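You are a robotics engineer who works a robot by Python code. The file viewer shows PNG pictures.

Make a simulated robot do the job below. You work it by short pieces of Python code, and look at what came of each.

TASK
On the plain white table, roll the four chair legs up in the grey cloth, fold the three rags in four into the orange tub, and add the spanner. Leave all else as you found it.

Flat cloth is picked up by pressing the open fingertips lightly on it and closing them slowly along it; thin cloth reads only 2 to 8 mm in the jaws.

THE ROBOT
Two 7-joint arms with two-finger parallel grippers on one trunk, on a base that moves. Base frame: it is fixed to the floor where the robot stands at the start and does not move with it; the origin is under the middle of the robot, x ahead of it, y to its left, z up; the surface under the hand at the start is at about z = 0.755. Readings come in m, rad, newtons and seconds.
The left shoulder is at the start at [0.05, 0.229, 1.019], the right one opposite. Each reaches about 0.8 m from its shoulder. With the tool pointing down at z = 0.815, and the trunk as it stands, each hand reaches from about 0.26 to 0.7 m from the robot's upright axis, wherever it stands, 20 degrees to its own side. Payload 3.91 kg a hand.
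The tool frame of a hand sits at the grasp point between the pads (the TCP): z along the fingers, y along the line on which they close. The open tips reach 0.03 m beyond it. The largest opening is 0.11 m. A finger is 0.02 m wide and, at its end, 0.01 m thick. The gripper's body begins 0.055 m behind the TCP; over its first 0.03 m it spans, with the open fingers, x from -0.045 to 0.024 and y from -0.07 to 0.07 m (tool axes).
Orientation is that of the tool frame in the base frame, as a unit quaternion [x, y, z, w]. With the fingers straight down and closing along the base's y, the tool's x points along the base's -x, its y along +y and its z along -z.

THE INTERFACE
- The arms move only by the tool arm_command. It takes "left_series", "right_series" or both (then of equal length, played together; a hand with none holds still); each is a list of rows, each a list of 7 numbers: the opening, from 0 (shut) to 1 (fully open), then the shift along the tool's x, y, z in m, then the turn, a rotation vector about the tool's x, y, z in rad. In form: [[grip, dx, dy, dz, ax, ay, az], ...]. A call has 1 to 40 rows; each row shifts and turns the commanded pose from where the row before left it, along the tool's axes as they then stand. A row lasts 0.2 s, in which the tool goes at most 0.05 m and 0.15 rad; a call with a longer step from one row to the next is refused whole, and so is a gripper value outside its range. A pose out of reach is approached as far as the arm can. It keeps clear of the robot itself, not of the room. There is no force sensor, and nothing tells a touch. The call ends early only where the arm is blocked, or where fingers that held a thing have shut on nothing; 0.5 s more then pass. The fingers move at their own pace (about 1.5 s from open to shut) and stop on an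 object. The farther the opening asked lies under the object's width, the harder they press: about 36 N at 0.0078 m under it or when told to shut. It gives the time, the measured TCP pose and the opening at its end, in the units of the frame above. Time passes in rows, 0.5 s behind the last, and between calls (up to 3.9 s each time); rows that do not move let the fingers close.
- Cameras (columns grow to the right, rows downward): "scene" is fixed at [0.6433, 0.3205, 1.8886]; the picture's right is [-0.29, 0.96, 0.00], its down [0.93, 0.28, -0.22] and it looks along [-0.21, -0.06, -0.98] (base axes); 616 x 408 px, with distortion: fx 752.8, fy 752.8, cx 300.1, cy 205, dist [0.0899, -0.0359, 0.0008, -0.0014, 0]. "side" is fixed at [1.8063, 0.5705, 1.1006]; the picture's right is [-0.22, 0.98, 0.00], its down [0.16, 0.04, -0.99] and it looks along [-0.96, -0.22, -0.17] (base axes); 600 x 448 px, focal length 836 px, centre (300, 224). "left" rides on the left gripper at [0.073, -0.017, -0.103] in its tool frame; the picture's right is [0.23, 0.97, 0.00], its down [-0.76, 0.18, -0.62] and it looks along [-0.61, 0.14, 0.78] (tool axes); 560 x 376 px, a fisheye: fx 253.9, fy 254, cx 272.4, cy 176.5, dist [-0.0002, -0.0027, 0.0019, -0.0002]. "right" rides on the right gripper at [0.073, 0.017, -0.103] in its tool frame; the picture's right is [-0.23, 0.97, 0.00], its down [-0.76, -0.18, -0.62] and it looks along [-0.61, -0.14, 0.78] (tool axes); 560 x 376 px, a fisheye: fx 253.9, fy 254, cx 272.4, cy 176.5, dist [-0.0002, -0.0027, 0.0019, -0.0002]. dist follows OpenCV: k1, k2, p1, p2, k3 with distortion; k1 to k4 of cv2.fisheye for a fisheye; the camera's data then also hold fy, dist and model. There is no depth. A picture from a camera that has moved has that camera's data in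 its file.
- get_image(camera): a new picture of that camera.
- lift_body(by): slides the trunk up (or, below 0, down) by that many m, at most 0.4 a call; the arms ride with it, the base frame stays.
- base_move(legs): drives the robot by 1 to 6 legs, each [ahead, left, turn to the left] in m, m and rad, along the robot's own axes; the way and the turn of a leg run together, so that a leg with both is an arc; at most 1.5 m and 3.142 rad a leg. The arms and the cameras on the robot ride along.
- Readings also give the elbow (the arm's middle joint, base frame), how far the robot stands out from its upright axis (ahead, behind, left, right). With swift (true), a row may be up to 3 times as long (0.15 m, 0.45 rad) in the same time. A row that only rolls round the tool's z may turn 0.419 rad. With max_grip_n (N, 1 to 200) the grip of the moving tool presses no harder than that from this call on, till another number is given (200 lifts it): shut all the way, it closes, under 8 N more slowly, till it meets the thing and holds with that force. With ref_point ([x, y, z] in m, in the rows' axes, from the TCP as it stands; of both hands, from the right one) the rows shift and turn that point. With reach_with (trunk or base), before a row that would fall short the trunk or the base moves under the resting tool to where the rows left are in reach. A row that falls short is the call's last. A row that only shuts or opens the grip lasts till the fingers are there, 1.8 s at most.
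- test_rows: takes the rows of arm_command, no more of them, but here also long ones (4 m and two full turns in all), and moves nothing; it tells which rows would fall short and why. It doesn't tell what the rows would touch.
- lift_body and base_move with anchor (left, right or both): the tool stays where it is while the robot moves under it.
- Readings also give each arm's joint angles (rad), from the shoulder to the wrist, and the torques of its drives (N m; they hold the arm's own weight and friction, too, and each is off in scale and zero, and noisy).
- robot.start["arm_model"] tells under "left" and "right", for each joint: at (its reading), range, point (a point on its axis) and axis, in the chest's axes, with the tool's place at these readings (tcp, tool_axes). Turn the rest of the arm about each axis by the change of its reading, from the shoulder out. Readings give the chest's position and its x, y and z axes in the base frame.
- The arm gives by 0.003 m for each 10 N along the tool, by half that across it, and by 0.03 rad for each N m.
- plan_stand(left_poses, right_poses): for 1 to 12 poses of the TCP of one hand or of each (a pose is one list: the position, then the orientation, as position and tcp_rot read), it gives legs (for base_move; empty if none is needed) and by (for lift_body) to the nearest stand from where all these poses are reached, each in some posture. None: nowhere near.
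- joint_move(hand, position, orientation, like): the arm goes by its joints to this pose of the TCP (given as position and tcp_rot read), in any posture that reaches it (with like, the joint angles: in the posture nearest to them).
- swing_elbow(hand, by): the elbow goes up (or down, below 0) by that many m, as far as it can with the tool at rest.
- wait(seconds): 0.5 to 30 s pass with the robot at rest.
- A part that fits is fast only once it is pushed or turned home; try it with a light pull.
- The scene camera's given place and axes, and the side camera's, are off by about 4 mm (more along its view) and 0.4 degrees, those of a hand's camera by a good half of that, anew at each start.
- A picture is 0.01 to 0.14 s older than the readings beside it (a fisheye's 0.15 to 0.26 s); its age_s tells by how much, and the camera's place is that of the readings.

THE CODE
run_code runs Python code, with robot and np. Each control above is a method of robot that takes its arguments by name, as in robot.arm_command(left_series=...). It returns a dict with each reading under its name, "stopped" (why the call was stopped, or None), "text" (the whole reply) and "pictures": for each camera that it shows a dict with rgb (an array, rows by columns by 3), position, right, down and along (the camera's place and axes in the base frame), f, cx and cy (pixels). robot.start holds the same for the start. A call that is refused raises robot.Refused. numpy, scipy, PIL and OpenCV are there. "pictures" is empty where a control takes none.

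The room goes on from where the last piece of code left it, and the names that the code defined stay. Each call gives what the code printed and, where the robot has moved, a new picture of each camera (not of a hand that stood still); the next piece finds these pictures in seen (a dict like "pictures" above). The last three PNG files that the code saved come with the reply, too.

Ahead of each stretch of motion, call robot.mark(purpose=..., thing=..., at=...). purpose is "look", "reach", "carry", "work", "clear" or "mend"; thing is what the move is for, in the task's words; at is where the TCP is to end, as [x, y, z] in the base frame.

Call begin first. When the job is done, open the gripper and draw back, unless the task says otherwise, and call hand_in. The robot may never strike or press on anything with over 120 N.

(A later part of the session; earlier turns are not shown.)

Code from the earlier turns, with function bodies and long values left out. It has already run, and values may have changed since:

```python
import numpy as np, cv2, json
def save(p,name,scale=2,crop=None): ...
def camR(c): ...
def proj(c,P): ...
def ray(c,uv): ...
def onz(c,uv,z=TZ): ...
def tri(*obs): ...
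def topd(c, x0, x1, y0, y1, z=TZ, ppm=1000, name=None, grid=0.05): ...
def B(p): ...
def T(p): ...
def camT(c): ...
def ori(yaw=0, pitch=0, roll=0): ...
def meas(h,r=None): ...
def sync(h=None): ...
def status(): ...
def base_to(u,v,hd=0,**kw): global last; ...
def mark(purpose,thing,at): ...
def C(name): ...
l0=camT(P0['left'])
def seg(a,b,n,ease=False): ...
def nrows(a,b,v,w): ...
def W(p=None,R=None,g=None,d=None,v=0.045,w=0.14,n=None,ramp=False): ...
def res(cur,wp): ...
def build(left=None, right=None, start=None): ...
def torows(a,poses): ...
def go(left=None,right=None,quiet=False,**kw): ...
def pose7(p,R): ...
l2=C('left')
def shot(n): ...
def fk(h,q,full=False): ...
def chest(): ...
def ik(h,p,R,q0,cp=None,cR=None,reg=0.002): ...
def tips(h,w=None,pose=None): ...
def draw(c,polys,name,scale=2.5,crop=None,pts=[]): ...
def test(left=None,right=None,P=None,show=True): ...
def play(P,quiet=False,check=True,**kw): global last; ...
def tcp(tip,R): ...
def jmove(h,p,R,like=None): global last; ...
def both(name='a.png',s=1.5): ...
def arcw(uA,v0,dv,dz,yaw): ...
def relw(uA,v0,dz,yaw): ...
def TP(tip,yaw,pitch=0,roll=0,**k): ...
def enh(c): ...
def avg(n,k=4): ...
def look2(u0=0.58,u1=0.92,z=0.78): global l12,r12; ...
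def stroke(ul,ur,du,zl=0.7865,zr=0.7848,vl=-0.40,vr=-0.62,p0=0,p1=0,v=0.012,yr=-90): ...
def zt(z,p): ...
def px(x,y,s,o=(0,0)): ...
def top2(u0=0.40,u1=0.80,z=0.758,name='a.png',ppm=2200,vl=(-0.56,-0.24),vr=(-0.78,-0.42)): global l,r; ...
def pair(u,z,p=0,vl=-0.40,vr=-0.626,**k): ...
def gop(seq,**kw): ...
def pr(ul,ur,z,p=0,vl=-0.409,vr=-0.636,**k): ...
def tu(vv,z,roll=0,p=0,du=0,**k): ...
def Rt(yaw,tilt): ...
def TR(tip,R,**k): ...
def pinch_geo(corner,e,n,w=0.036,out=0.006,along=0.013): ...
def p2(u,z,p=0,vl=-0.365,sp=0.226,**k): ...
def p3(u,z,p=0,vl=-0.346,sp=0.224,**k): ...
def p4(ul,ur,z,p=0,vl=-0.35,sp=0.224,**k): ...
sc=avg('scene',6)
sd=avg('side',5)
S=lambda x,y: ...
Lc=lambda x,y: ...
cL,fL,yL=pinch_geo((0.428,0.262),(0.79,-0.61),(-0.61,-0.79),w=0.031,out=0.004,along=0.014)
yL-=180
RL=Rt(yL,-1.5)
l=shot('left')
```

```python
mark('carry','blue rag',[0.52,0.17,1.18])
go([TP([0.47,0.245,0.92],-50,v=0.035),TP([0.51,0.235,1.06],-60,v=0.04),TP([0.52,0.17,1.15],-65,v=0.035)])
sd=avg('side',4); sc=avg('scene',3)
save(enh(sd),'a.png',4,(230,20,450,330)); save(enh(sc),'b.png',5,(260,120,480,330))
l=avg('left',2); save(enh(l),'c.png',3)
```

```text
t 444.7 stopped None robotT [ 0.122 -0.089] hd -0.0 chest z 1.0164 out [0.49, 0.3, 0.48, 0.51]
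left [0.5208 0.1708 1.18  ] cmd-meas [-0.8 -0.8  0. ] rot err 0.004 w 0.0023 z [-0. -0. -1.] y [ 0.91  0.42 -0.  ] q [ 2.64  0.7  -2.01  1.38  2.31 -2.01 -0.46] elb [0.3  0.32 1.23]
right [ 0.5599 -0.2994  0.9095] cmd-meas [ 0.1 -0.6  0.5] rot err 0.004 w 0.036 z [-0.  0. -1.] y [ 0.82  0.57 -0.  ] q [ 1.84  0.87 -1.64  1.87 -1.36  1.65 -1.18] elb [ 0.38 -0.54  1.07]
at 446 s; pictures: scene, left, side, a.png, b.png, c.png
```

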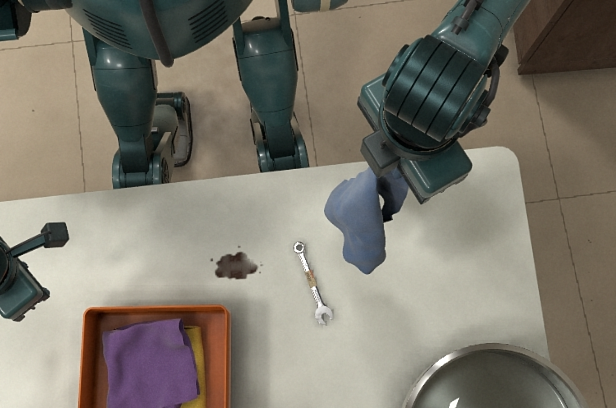

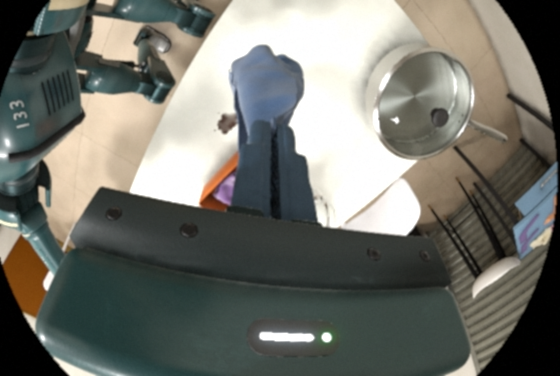

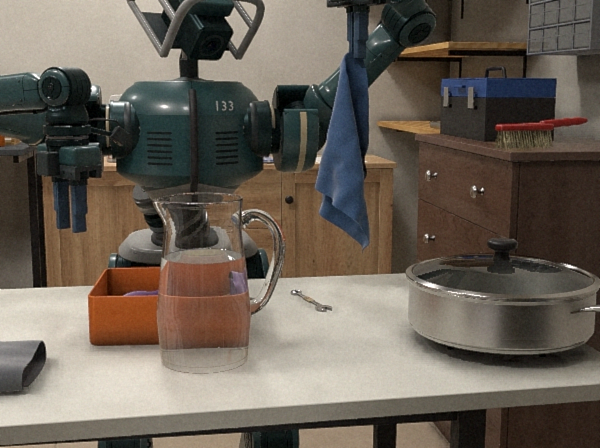

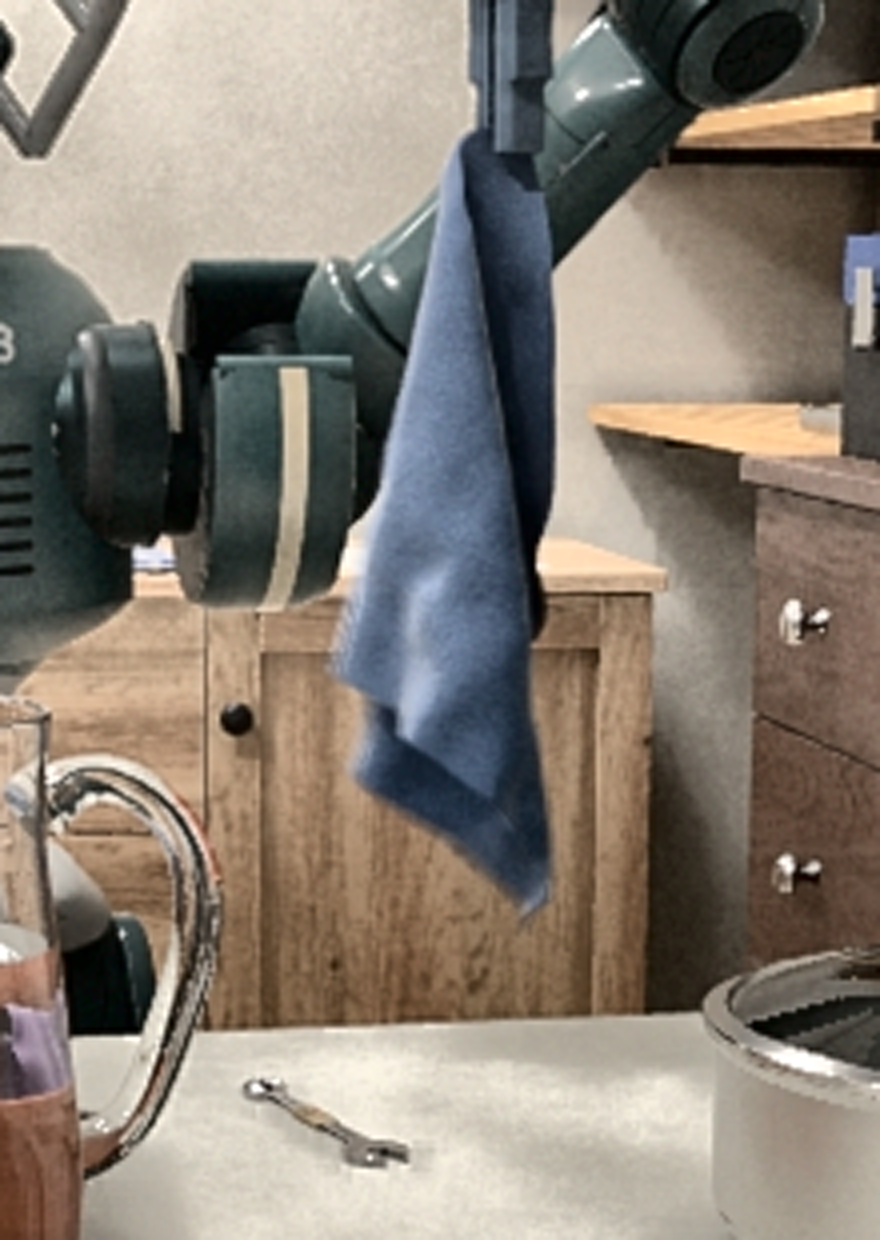

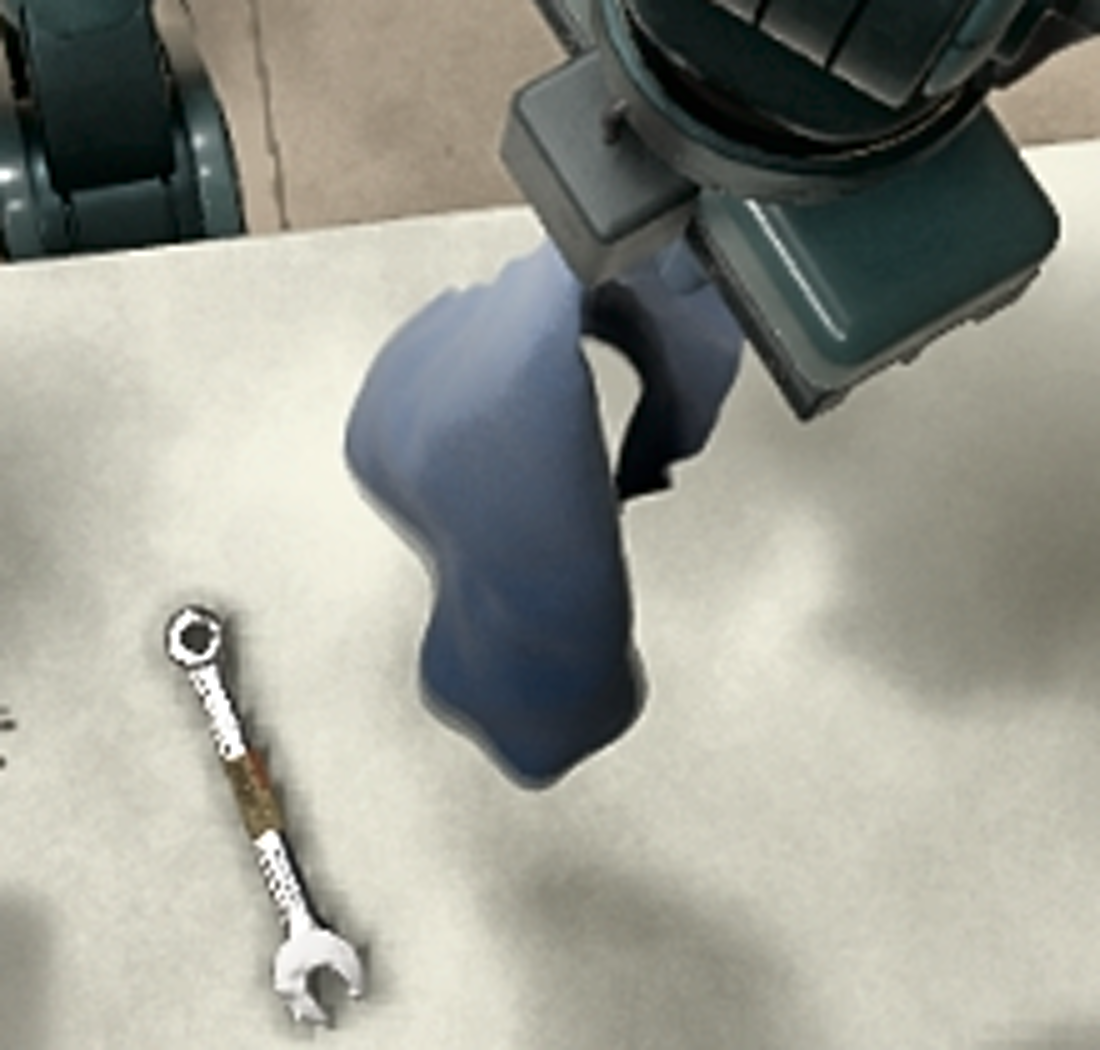

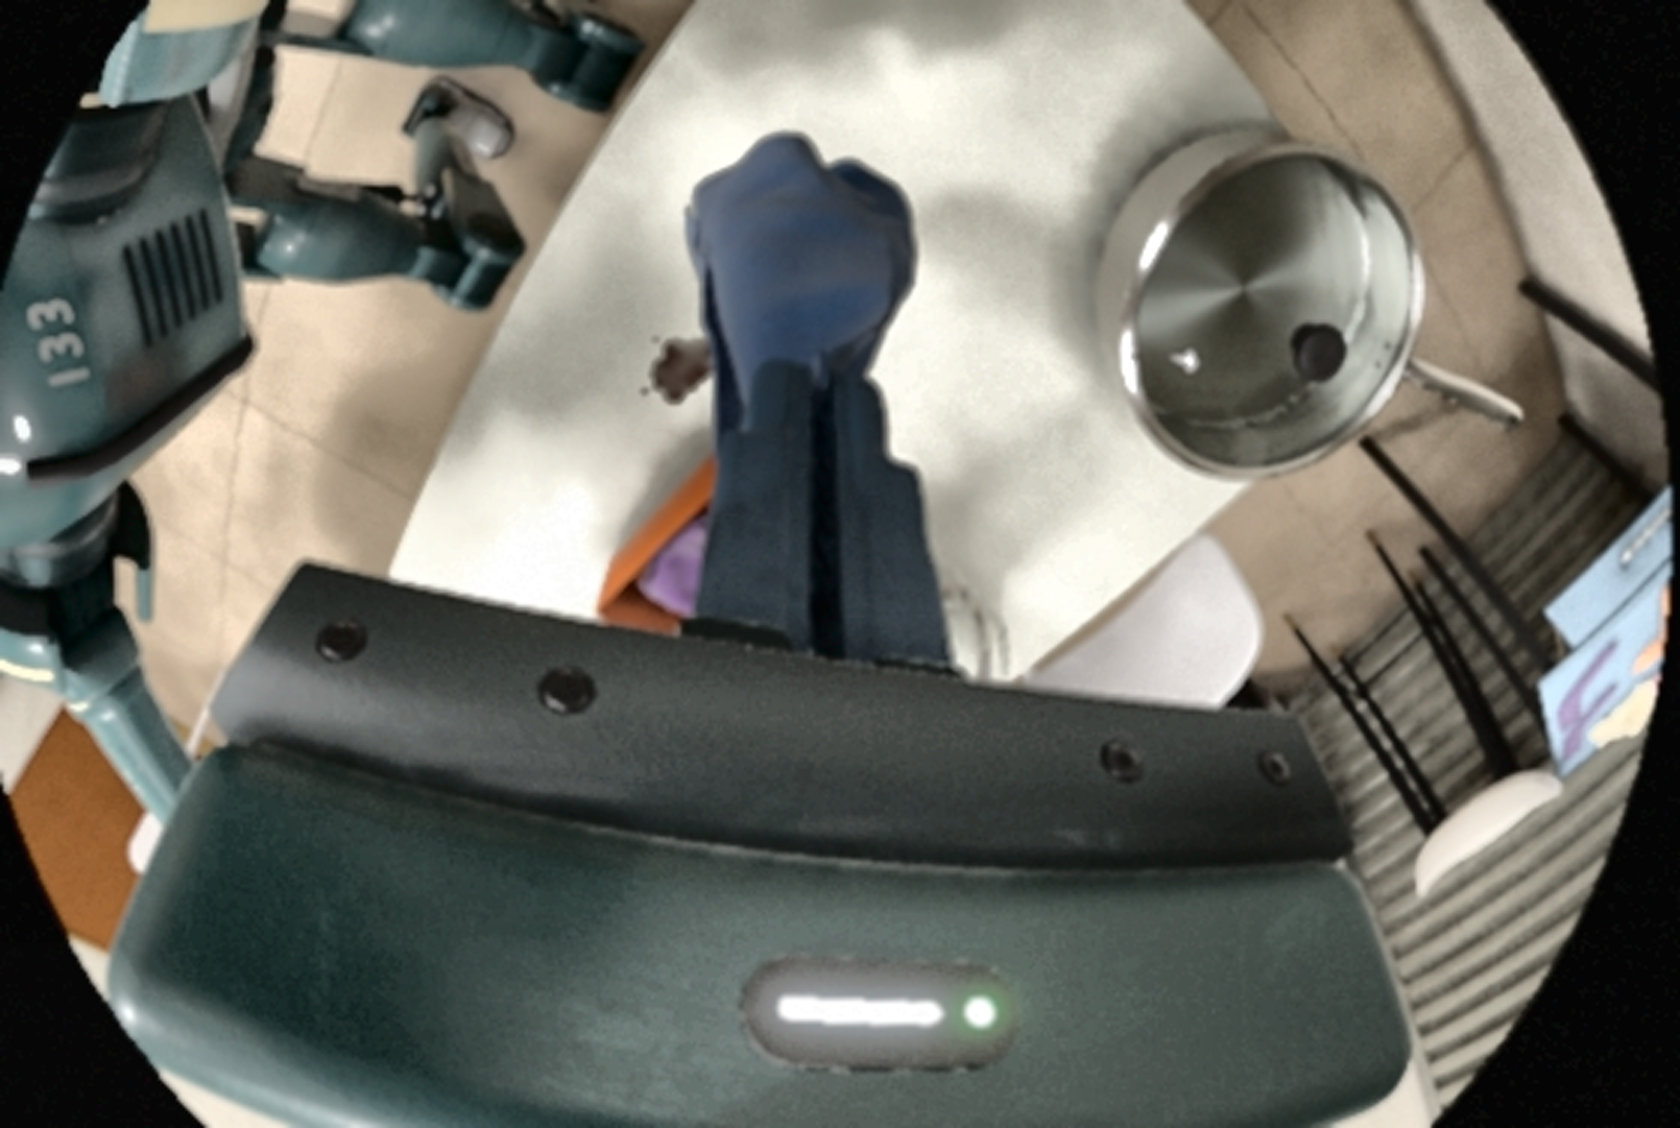

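```python
sd=avg('side',6); sc=avg('scene',6); r=avg('right',2)
save(enh(sd),'a.png',9,(300,140,385,260)); save(enh(sc),'b.png',9,(315,150,425,290))
for z in (0.83,0.86,0.88,0.90,0.93):
    for nm,p in (('tip',(540,790)),('r',(645,690)),('l',(425,690)),('l2',(348,440)),('B2',(668,490))):
        P=onz(sc,px(*p,5,(260,120)),z); print(z,nm,P.round(3),((proj(sd,P)-[300,140]+.5)*9).round(),end=' | ')
    print()
```

```text
0.83 tip [0.597 0.15  0.83 ] [ 531. 1016.] | 0.83 r [0.572 0.184 0.83 ] [672. 982.] | 0.83 l [0.565 0.122 0.83 ] [335. 988.] | 0.83 l2 [0.491 0.108 0.83 ] [181. 916.] | 0.83 B2 [0.515 0.198 0.83 ] [664. 923.] | 
0.86 tip [0.6   0.147 0.86 ] [521. 856.] | 0.86 r [0.576 0.18  0.86 ] [659. 827.] | 0.86 l [0.569 0.119 0.86 ] [330. 831.] | 0.86 l2 [0.497 0.107 0.86 ] [179. 768.] | 0.86 B2 [0.521 0.194 0.86 ] [652. 774.] | 
0.88 tip [0.602 0.145 0.88 ] [514. 748.] | 0.88 r [0.579 0.177 0.88 ] [650. 721.] | 0.88 l [0.572 0.118 0.88 ] [326. 725.] | 0.88 l2 [0.501 0.105 0.88 ] [177. 668.] | 0.88 B2 [0.525 0.191 0.88 ] [644. 674.] | 
0.9 tip [0.605 0.143 0.9  ] [507. 639.] | 0.9 r [0.581 0.174 0.9  ] [641. 615.] | 0.9 l [0.575 0.116 0.9  ] [322. 619.] | 0.9 l2 [0.506 0.104 0.9  ] [176. 567.] | 0.9 B2 [0.529 0.188 0.9  ] [636. 573.] | 
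0.93 tip [0.608 0.14  0.93 ] [497. 474.] | 0.93 r [0.586 0.17  0.93 ] [628. 454.] | 0.93 l [0.58  0.114 0.93 ] [316. 457.] | 0.93 l2 [0.512 0.102 0.93 ] [174. 414.] | 0.93 B2 [0.534 0.183 0.93 ] [623. 418.] |
at 448 s; pictures: a.png, b.png
```

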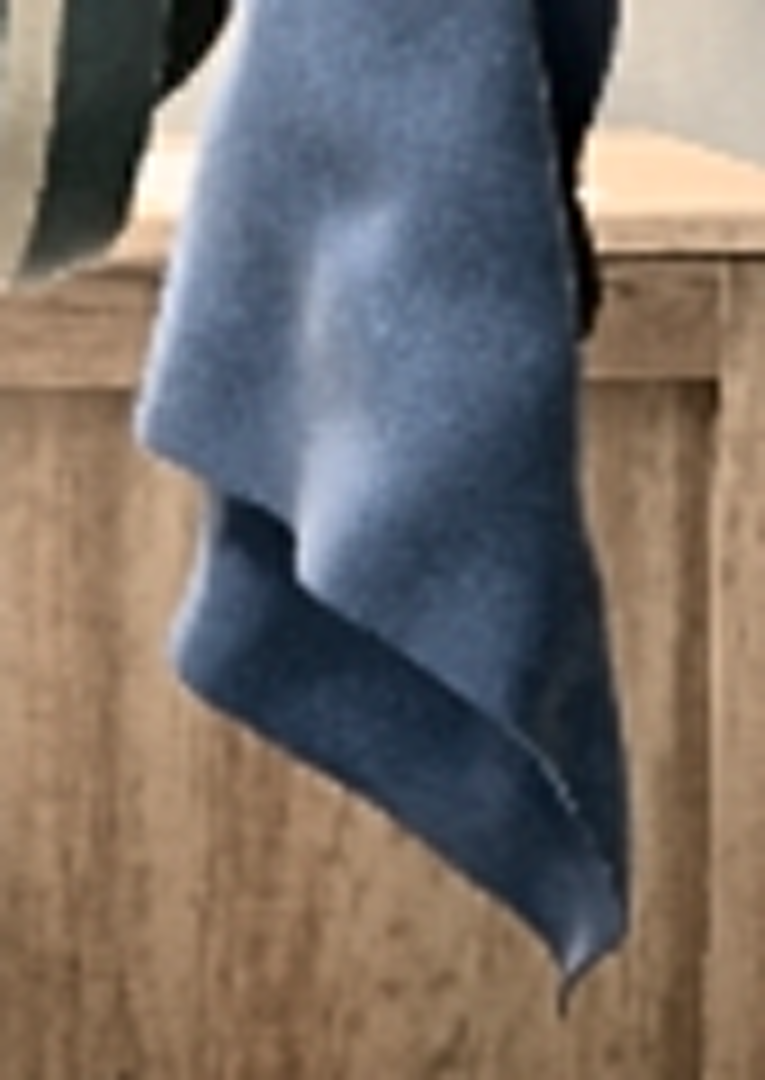

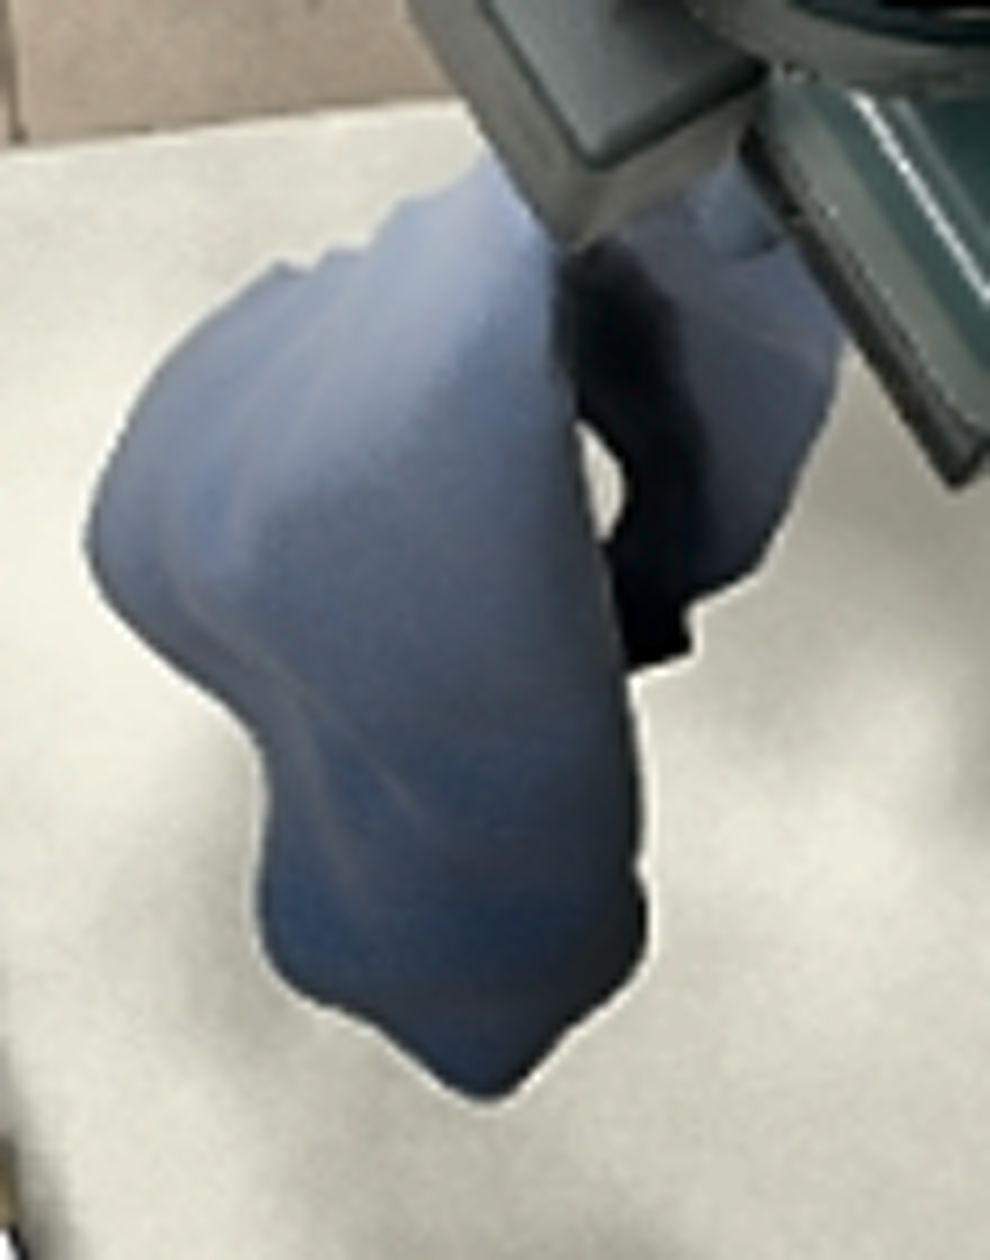

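```python
mark('carry','blue rag',[0.53,-0.25,0.815])
base_to(0.124,-0.37); status()
wl=[TP([0.515,-0.33,1.15],-100,v=0.045),TP([0.535,-0.53,1.115],-122,0,-3,v=0.04),TP([0.54,-0.555,1.085],-125,0,-3,v=0.015),TP([0.54,-0.525,1.045],-125,0,-5,v=0.022),TP([0.535,-0.41,0.93],-122,0,-10,v=0.03),TP([0.525,-0.25,0.79],-115,0,-15,v=0.03)]
wr=[TP([0.50,-0.76,0.88],-50),TP([0.47,-0.82,0.87],-45),W(),W(),W(),TP([0.48,-0.62,0.87],-70)]
test(wl,wr)
```

```text
t 451.5 stopped None robotT [ 0.126 -0.372] hd 0.0 chest z 1.0162 out [0.49, 0.3, 0.48, 0.52]
left [ 0.5223 -0.1125  1.1802] cmd-meas [0. 0. 0.] rot err 0.000 w 0.0023 z [-0. -0. -1.] y [ 0.91  0.42 -0.  ] q [ 2.64  0.7  -2.01  1.39  2.31 -2.01 -0.46] elb [0.31 0.04 1.23]
right [ 0.561  -0.5827  0.9095] cmd-meas [0. 0. 0.] rot err 0.000 w 0.036 z [-0.  0. -1.] y [ 0.82  0.57 -0.  ] q [ 1.84  0.87 -1.64  1.87 -1.36  1.65 -1.18] elb [ 0.39 -0.83  1.07]
31 rows: left hand would fall short: row 11, 12, 13, 14 (row 11: the arm would meet the robot's body; short by 0.027 m and 0.052 rad; another posture of the arm reaches the last pose; with reach_with the robot looks for a place from which the rows are in reach)
at 452 s; pictures: scene, right, left, side
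```

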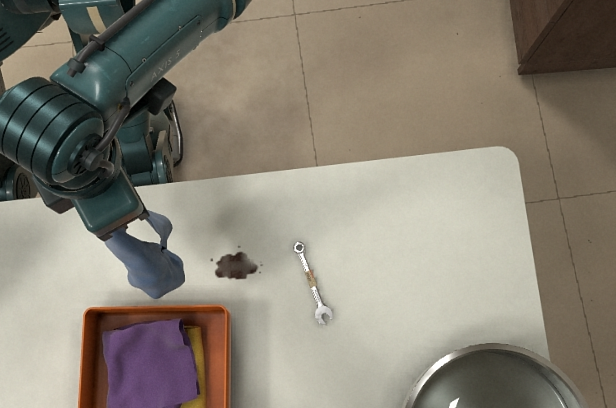

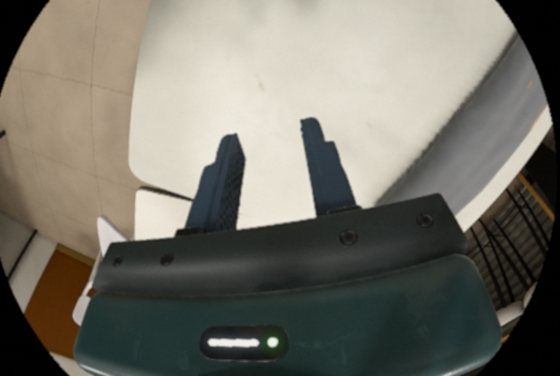

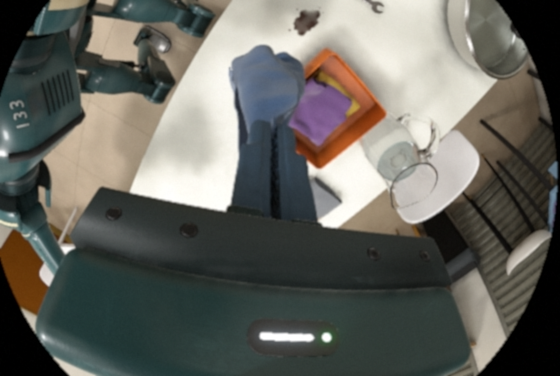

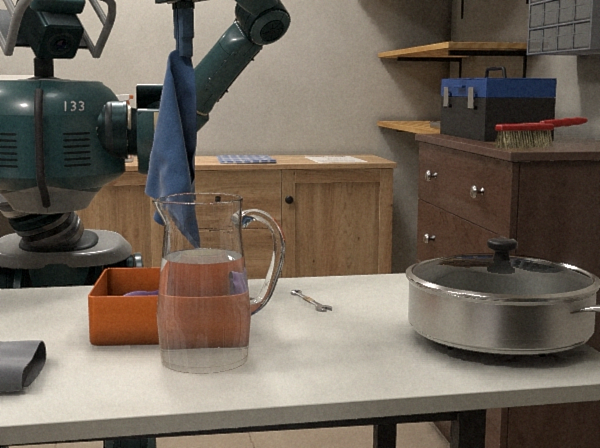

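```python
wl=[TP([0.51,-0.30,1.14],-100,v=0.045),TP([0.535,-0.455,1.105],-122,0,-8,v=0.04),TP([0.54,-0.48,1.08],-125,0,-8,v=0.015),TP([0.538,-0.452,1.042],-125,0,-8,v=0.022),TP([0.53,-0.34,0.93],-122,0,-10,v=0.03),TP([0.515,-0.185,0.79],-115,0,-15,v=0.03)]
wr=[TP([0.53,-0.68,0.88],-52),TP([0.49,-0.75,0.87],-50),W(),W(),W(),TP([0.48,-0.56,0.87],-70)]
go(wl,wr)
sc=avg('scene',4); sd=avg('side',4)
save(enh(sc),'a.png',5,(0,170,240,360)); save(enh(sd),'c.png',6,(0,220,200,340))
l,r=both('b.png',1.6)
```

```text
t 459.8 stopped None robotT [ 0.126 -0.372] hd 0.0 chest z 1.0161 out [0.45, 0.3, 0.55, 0.52]
left [ 0.5147 -0.1772  0.8197] cmd-meas [ 0.3 -0.1 -0.7] rot err 0.001 w 0.0023 z [-0.   -0.26 -0.97] y [ 0.91 -0.41  0.11] q [ 2.02  1.   -2.14  2.1   1.83 -1.07 -1.04] elb [0.35 0.11 1.08]
right [ 0.4798 -0.56    0.8995] cmd-meas [0.2 0.  0.5] rot err 0.005 w 0.036 z [ 0. -0. -1.] y [0.94 0.34 0.  ] q [ 1.85  0.93 -1.62  2.19 -1.34  1.62 -0.66] elb [ 0.37 -0.84  1.07]
at 460 s; pictures: scene, right, left, side, a.png, c.png, b.png
```

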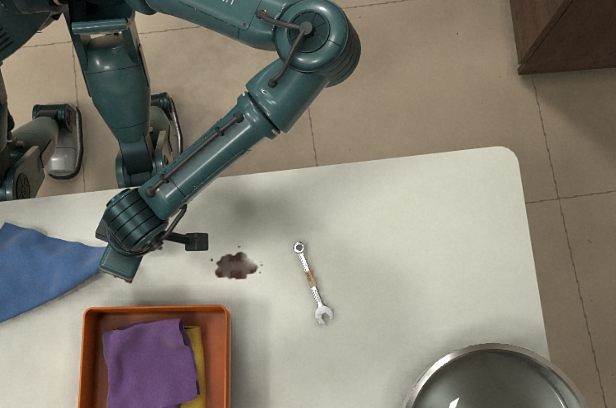

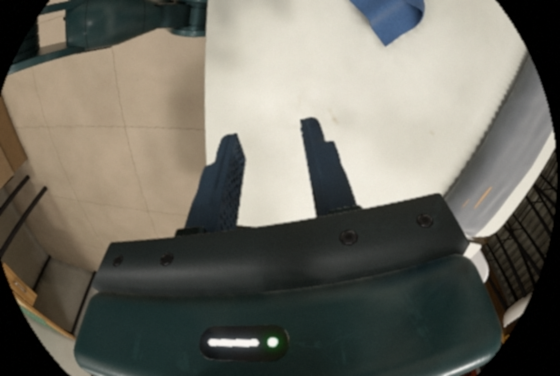

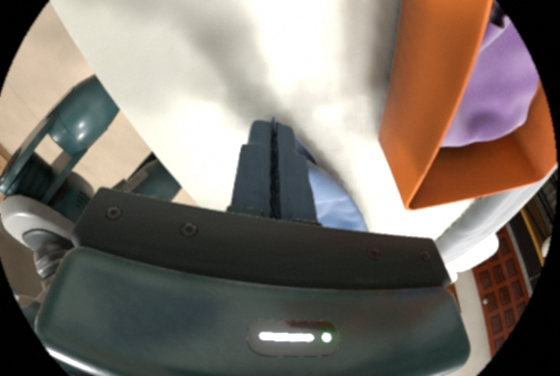

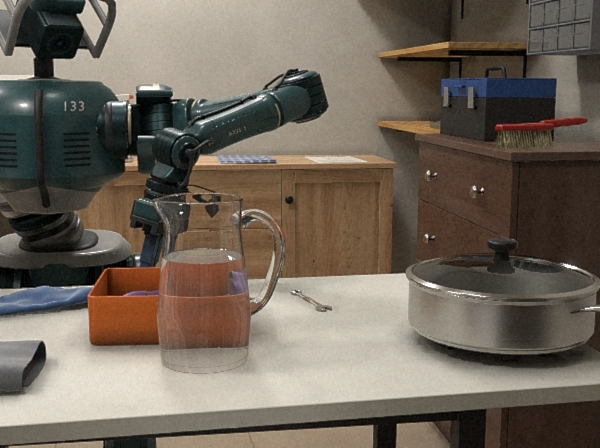

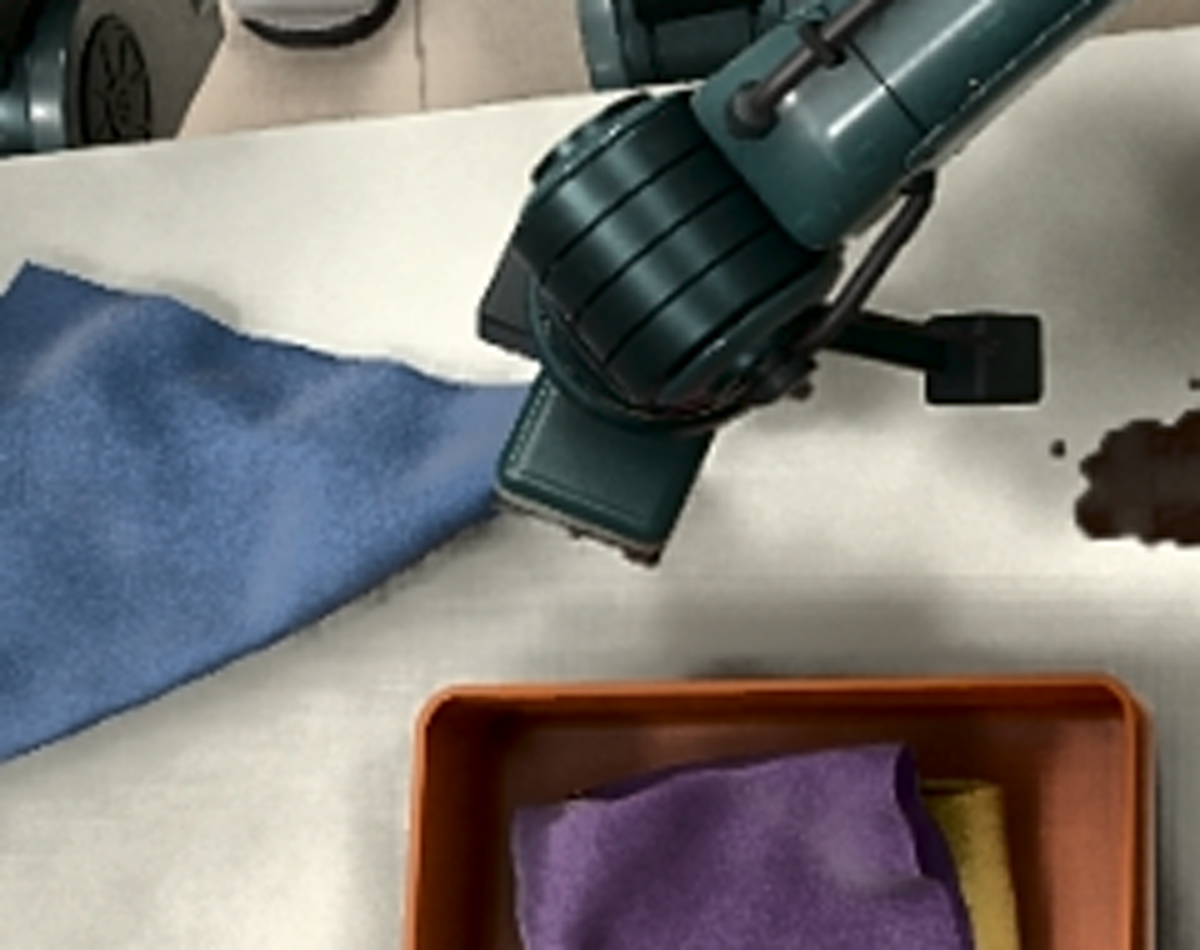

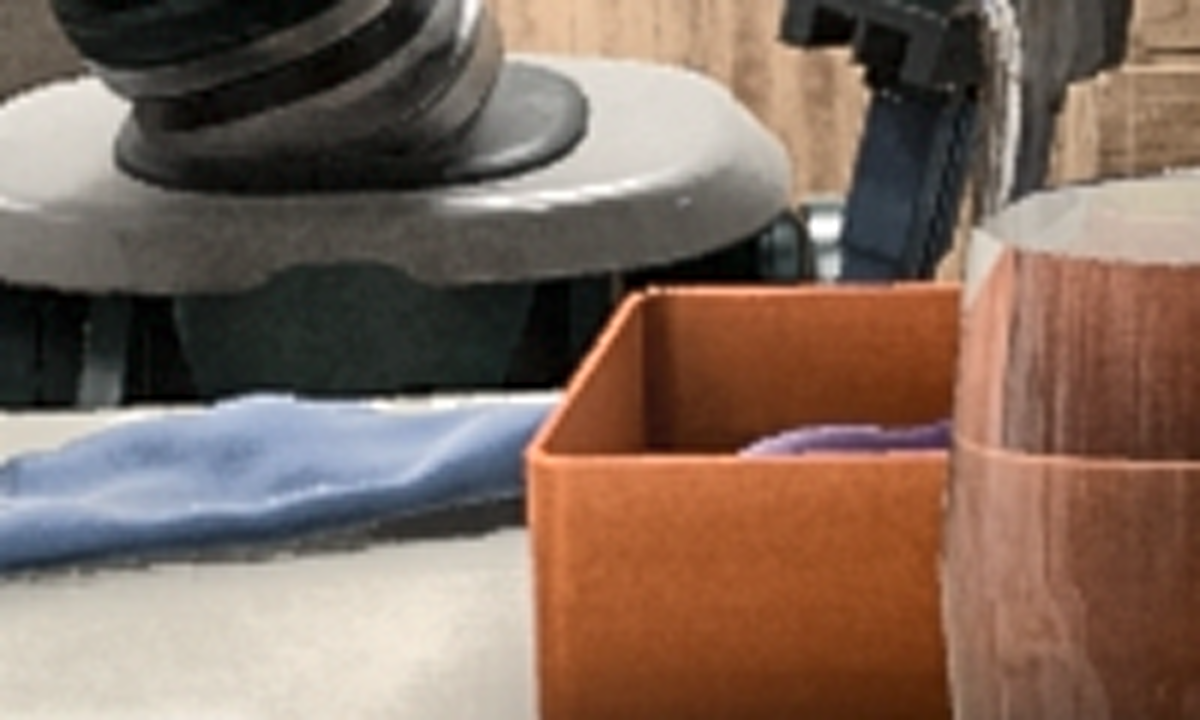

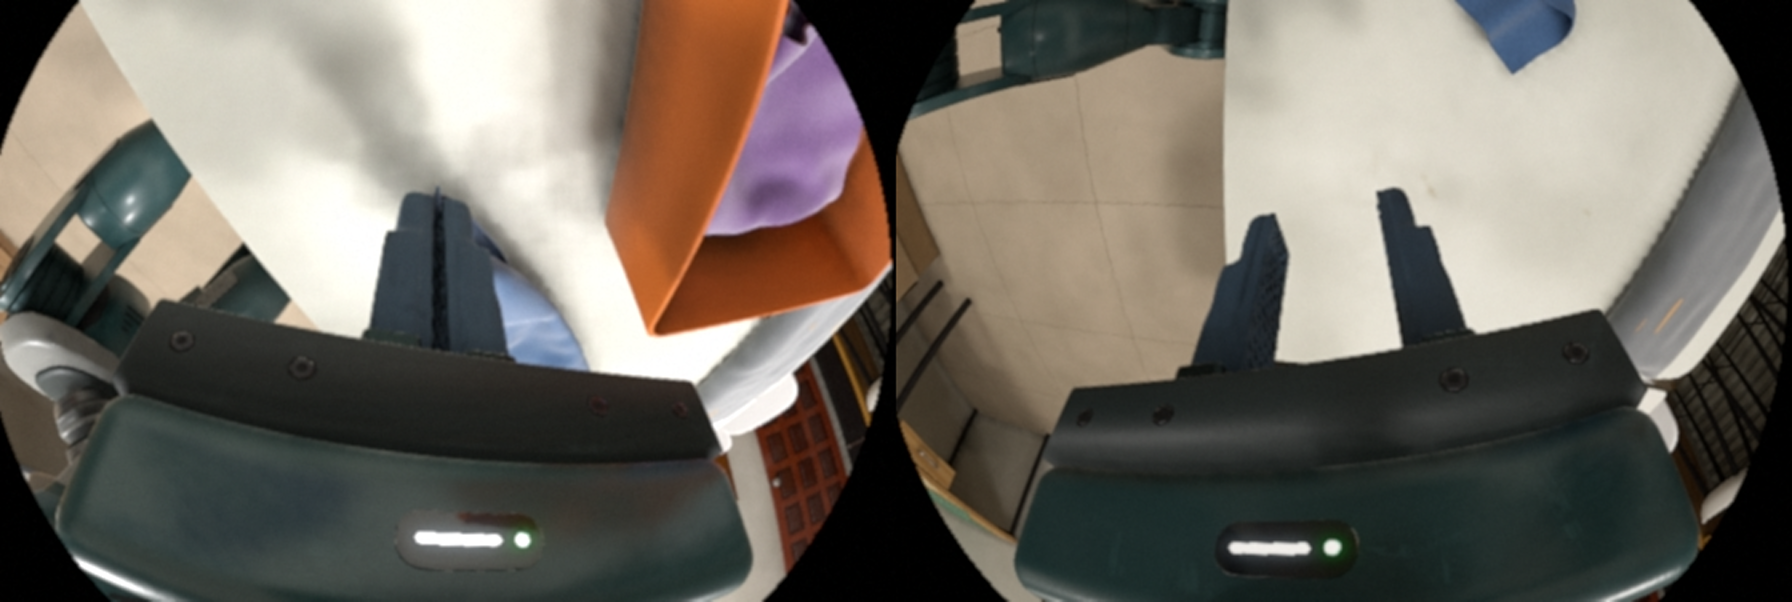

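```python
B4=onz(sc,px(27,262,5,(0,170)),0.762); e2=onz(sc,px(140,296,5,(0,170)),0.765); print(B4,e2,np.linalg.norm(B4[:2]-[0.515,-0.185]))
e=(e2-B4)[:2]; e/=np.linalg.norm(e); n=np.array([-e[1],e[0]]); print(e,n)
cR,fR,yR=pinch_geo(B4,e,n,w=0.032,out=0.005,along=0.014); yR=(yR+180+180)%360-180; print(cR,fR,yR)
mark('reach','blue rag',[cR[0],cR[1],0.835])
go(right=[TP([0.465,-0.44,0.84],-95,g=0.032/0.11),TR([cR[0],cR[1]-0.005,0.805],Rt(yR,-2),v=0.03)])
r=avg('right',3); save(enh(r),'a.png',3)
topd(r,0.40,0.56,-0.45,-0.29,z=0.759,ppm=5500,grid=0.02,name='b.png')
```

```text
[ 0.4448018  -0.37527619  0.762     ] [ 0.45963554 -0.3415033   0.765     ] 0.2028122713848497
[0.40214043 0.915578  ] [-0.915578    0.40214043]
[ 0.46050312 -0.36688165] [ 0.47423679 -0.37291375] -113.71205524099969
t 461.7 stopped None robotT [ 0.126 -0.372] hd 0.0 chest z 1.0161 out [0.45, 0.3, 0.55, 0.35]
left [ 0.5146 -0.1774  0.8198] cmd-meas [ 0.4  0.1 -0.8] rot err 0.001 w 0.0023 z [-0.   -0.26 -0.97] y [ 0.91 -0.41  0.11] q [ 2.04  0.99 -2.17  2.1   1.84 -1.06 -1.05] elb [0.35 0.11 1.09]
right [ 0.4589 -0.3715  0.8339] cmd-meas [0.6 0.  1.1] rot err 0.007 w 0.032 z [ 0.03 -0.02 -1.  ] y [ 0.92 -0.4   0.04] q [ 1.79  0.26 -1.74  2.01 -1.46  1.4   0.56] elb [ 0.47 -0.66  1.08]
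at 462 s; pictures: scene, right, side, a.png, b.png
```

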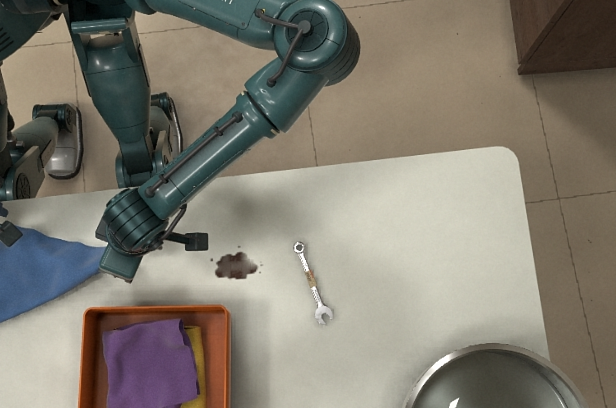

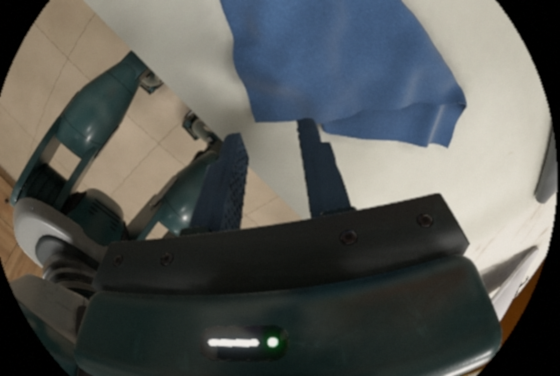

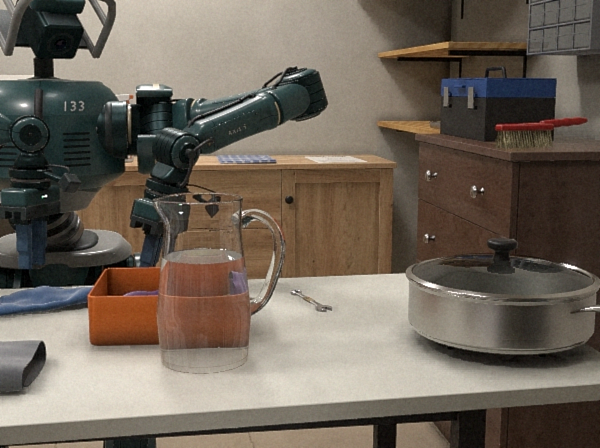

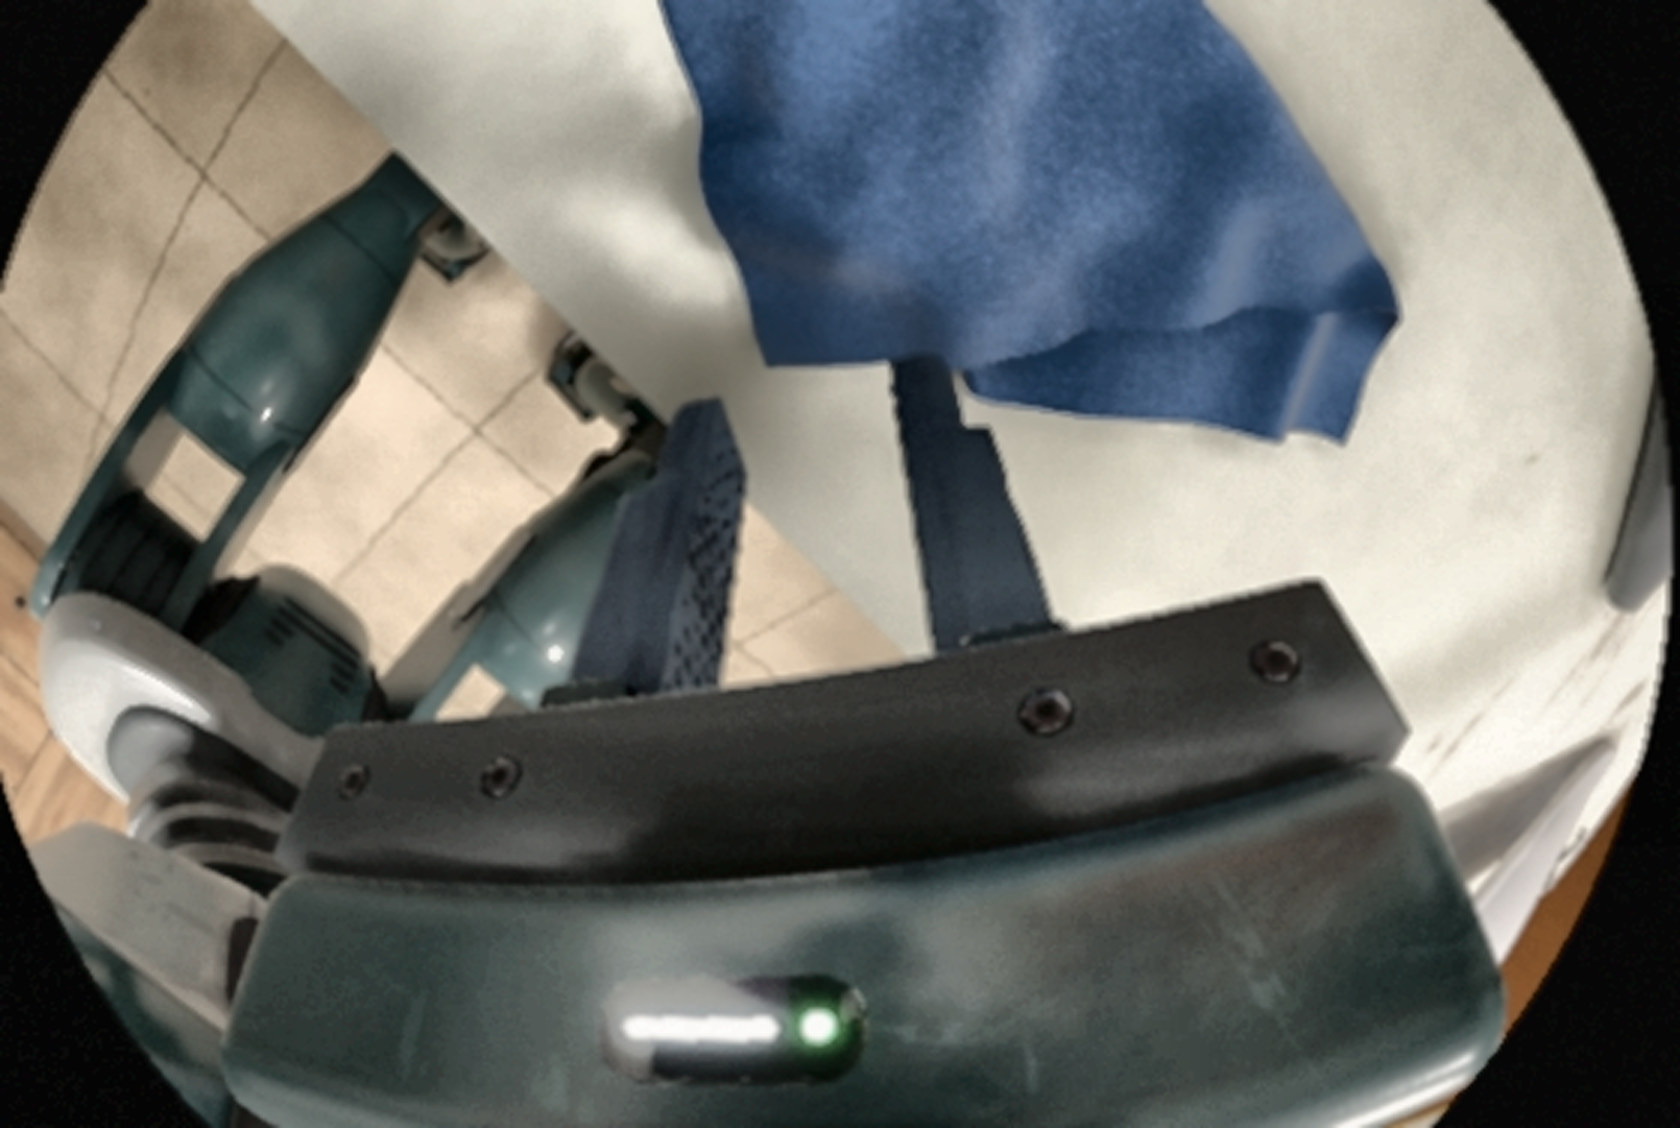

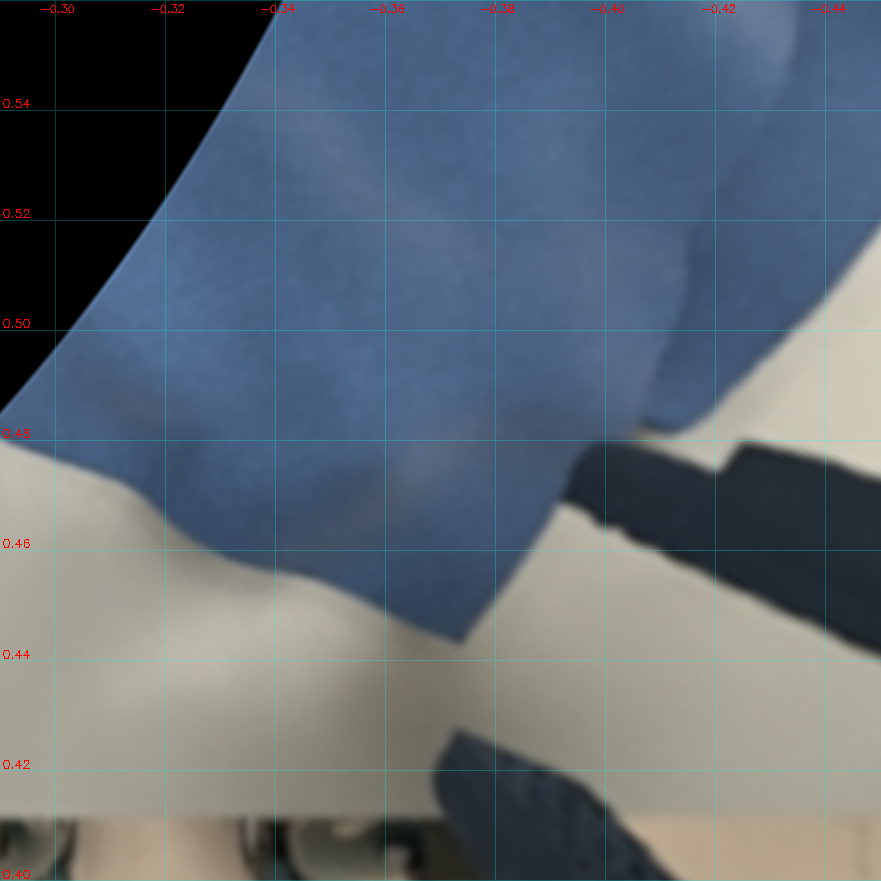

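```python
cR,fR,yR=pinch_geo((0.443,-0.3735),(0.41,0.912),(-0.912,0.41),w=0.03,out=0.004,along=0.014); yR=(yR+360)%360-180; RR=Rt(yR,-1.5); print(cR,fR,yR)
mark('reach','blue rag',[fR[0],fR[1],0.786])
go(right=[TR([*cR,0.767],RR,g=0.03/0.11,v=0.02),TR([*cR,0.7545],RR,v=0.006),TR([*fR,0.7543],Rt(yR,-3),g=0,n=6,ramp=True),W(n=2)])
r=shot('right'); save(enh(r),'a.png',4,(130,0,430,230))
mark('carry','blue rag',[0.52,-0.39,1.07])
go([TP([0.515,-0.186,0.805],-112,0,-14,v=0.015),TP([0.515,-0.19,0.89],-100,0,-6,v=0.03),TP([0.52,-0.195,1.04],-90,0,0,v=0.04)],
   [TP([fR[0],fR[1],0.778],-112,v=0.015),TP([0.49,-0.378,0.88],-100,v=0.03),TP([0.52,-0.388,1.04],-90,v=0.04)])
sd=avg('side',4); save(enh(sd),'c.png',5,(0,90,200,340))
both('b.png',1.6)
```

```text
[ 0.45877323 -0.36524136] [ 0.47154223 -0.3709818 ] -114.20684398572564
t 464.5 stopped None robotT [ 0.126 -0.372] hd 0.0 chest z 1.0161 out [0.45, 0.3, 0.55, 0.34]
left [ 0.5152 -0.1773  0.8198] cmd-meas [-0.2  0.  -0.8] rot err 0.001 w 0.0023 z [-0.   -0.26 -0.97] y [ 0.91 -0.41  0.11] q [ 2.03  0.99 -2.17  2.1   1.84 -1.06 -1.05] elb [0.35 0.11 1.09]
right [ 0.4696 -0.3697  0.7861] cmd-meas [ 0.5 -0.6 -1.8] rot err 0.003 w 0.0023 z [ 0.05 -0.02 -1.  ] y [ 0.91 -0.41  0.06] q [ 1.7   0.24 -1.83  1.97 -1.59  1.34  0.57] elb [ 0.48 -0.66  1.05]
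t 467.9 stopped None robotT [ 0.126 -0.372] hd 0.0 chest z 1.0159 out [0.45, 0.3, 0.48, 0.35]
left [ 0.5204 -0.1945  1.0695] cmd-meas [-0.4 -0.5  0.5] rot err 0.007 w 0.0023 z [ 0. -0. -1.] y [ 1.   -0.01  0.  ] q [ 2.49  0.69 -1.97  1.74  2.28 -1.69 -0.62] elb [0.34 0.04 1.21]
right [ 0.5199 -0.3878  1.0693] cmd-meas [ 0.1 -0.2  0.7] rot err 0.002 w 0.0023 z [ 0. -0. -1.] y [1. 0. 0.] q [ 2.13  0.26 -1.49  1.51 -1.03  1.81 -0.24] elb [ 0.43 -0.66  1.18]
at 469 s; pictures: scene, right, left, side, a.png, c.png, b.png
```

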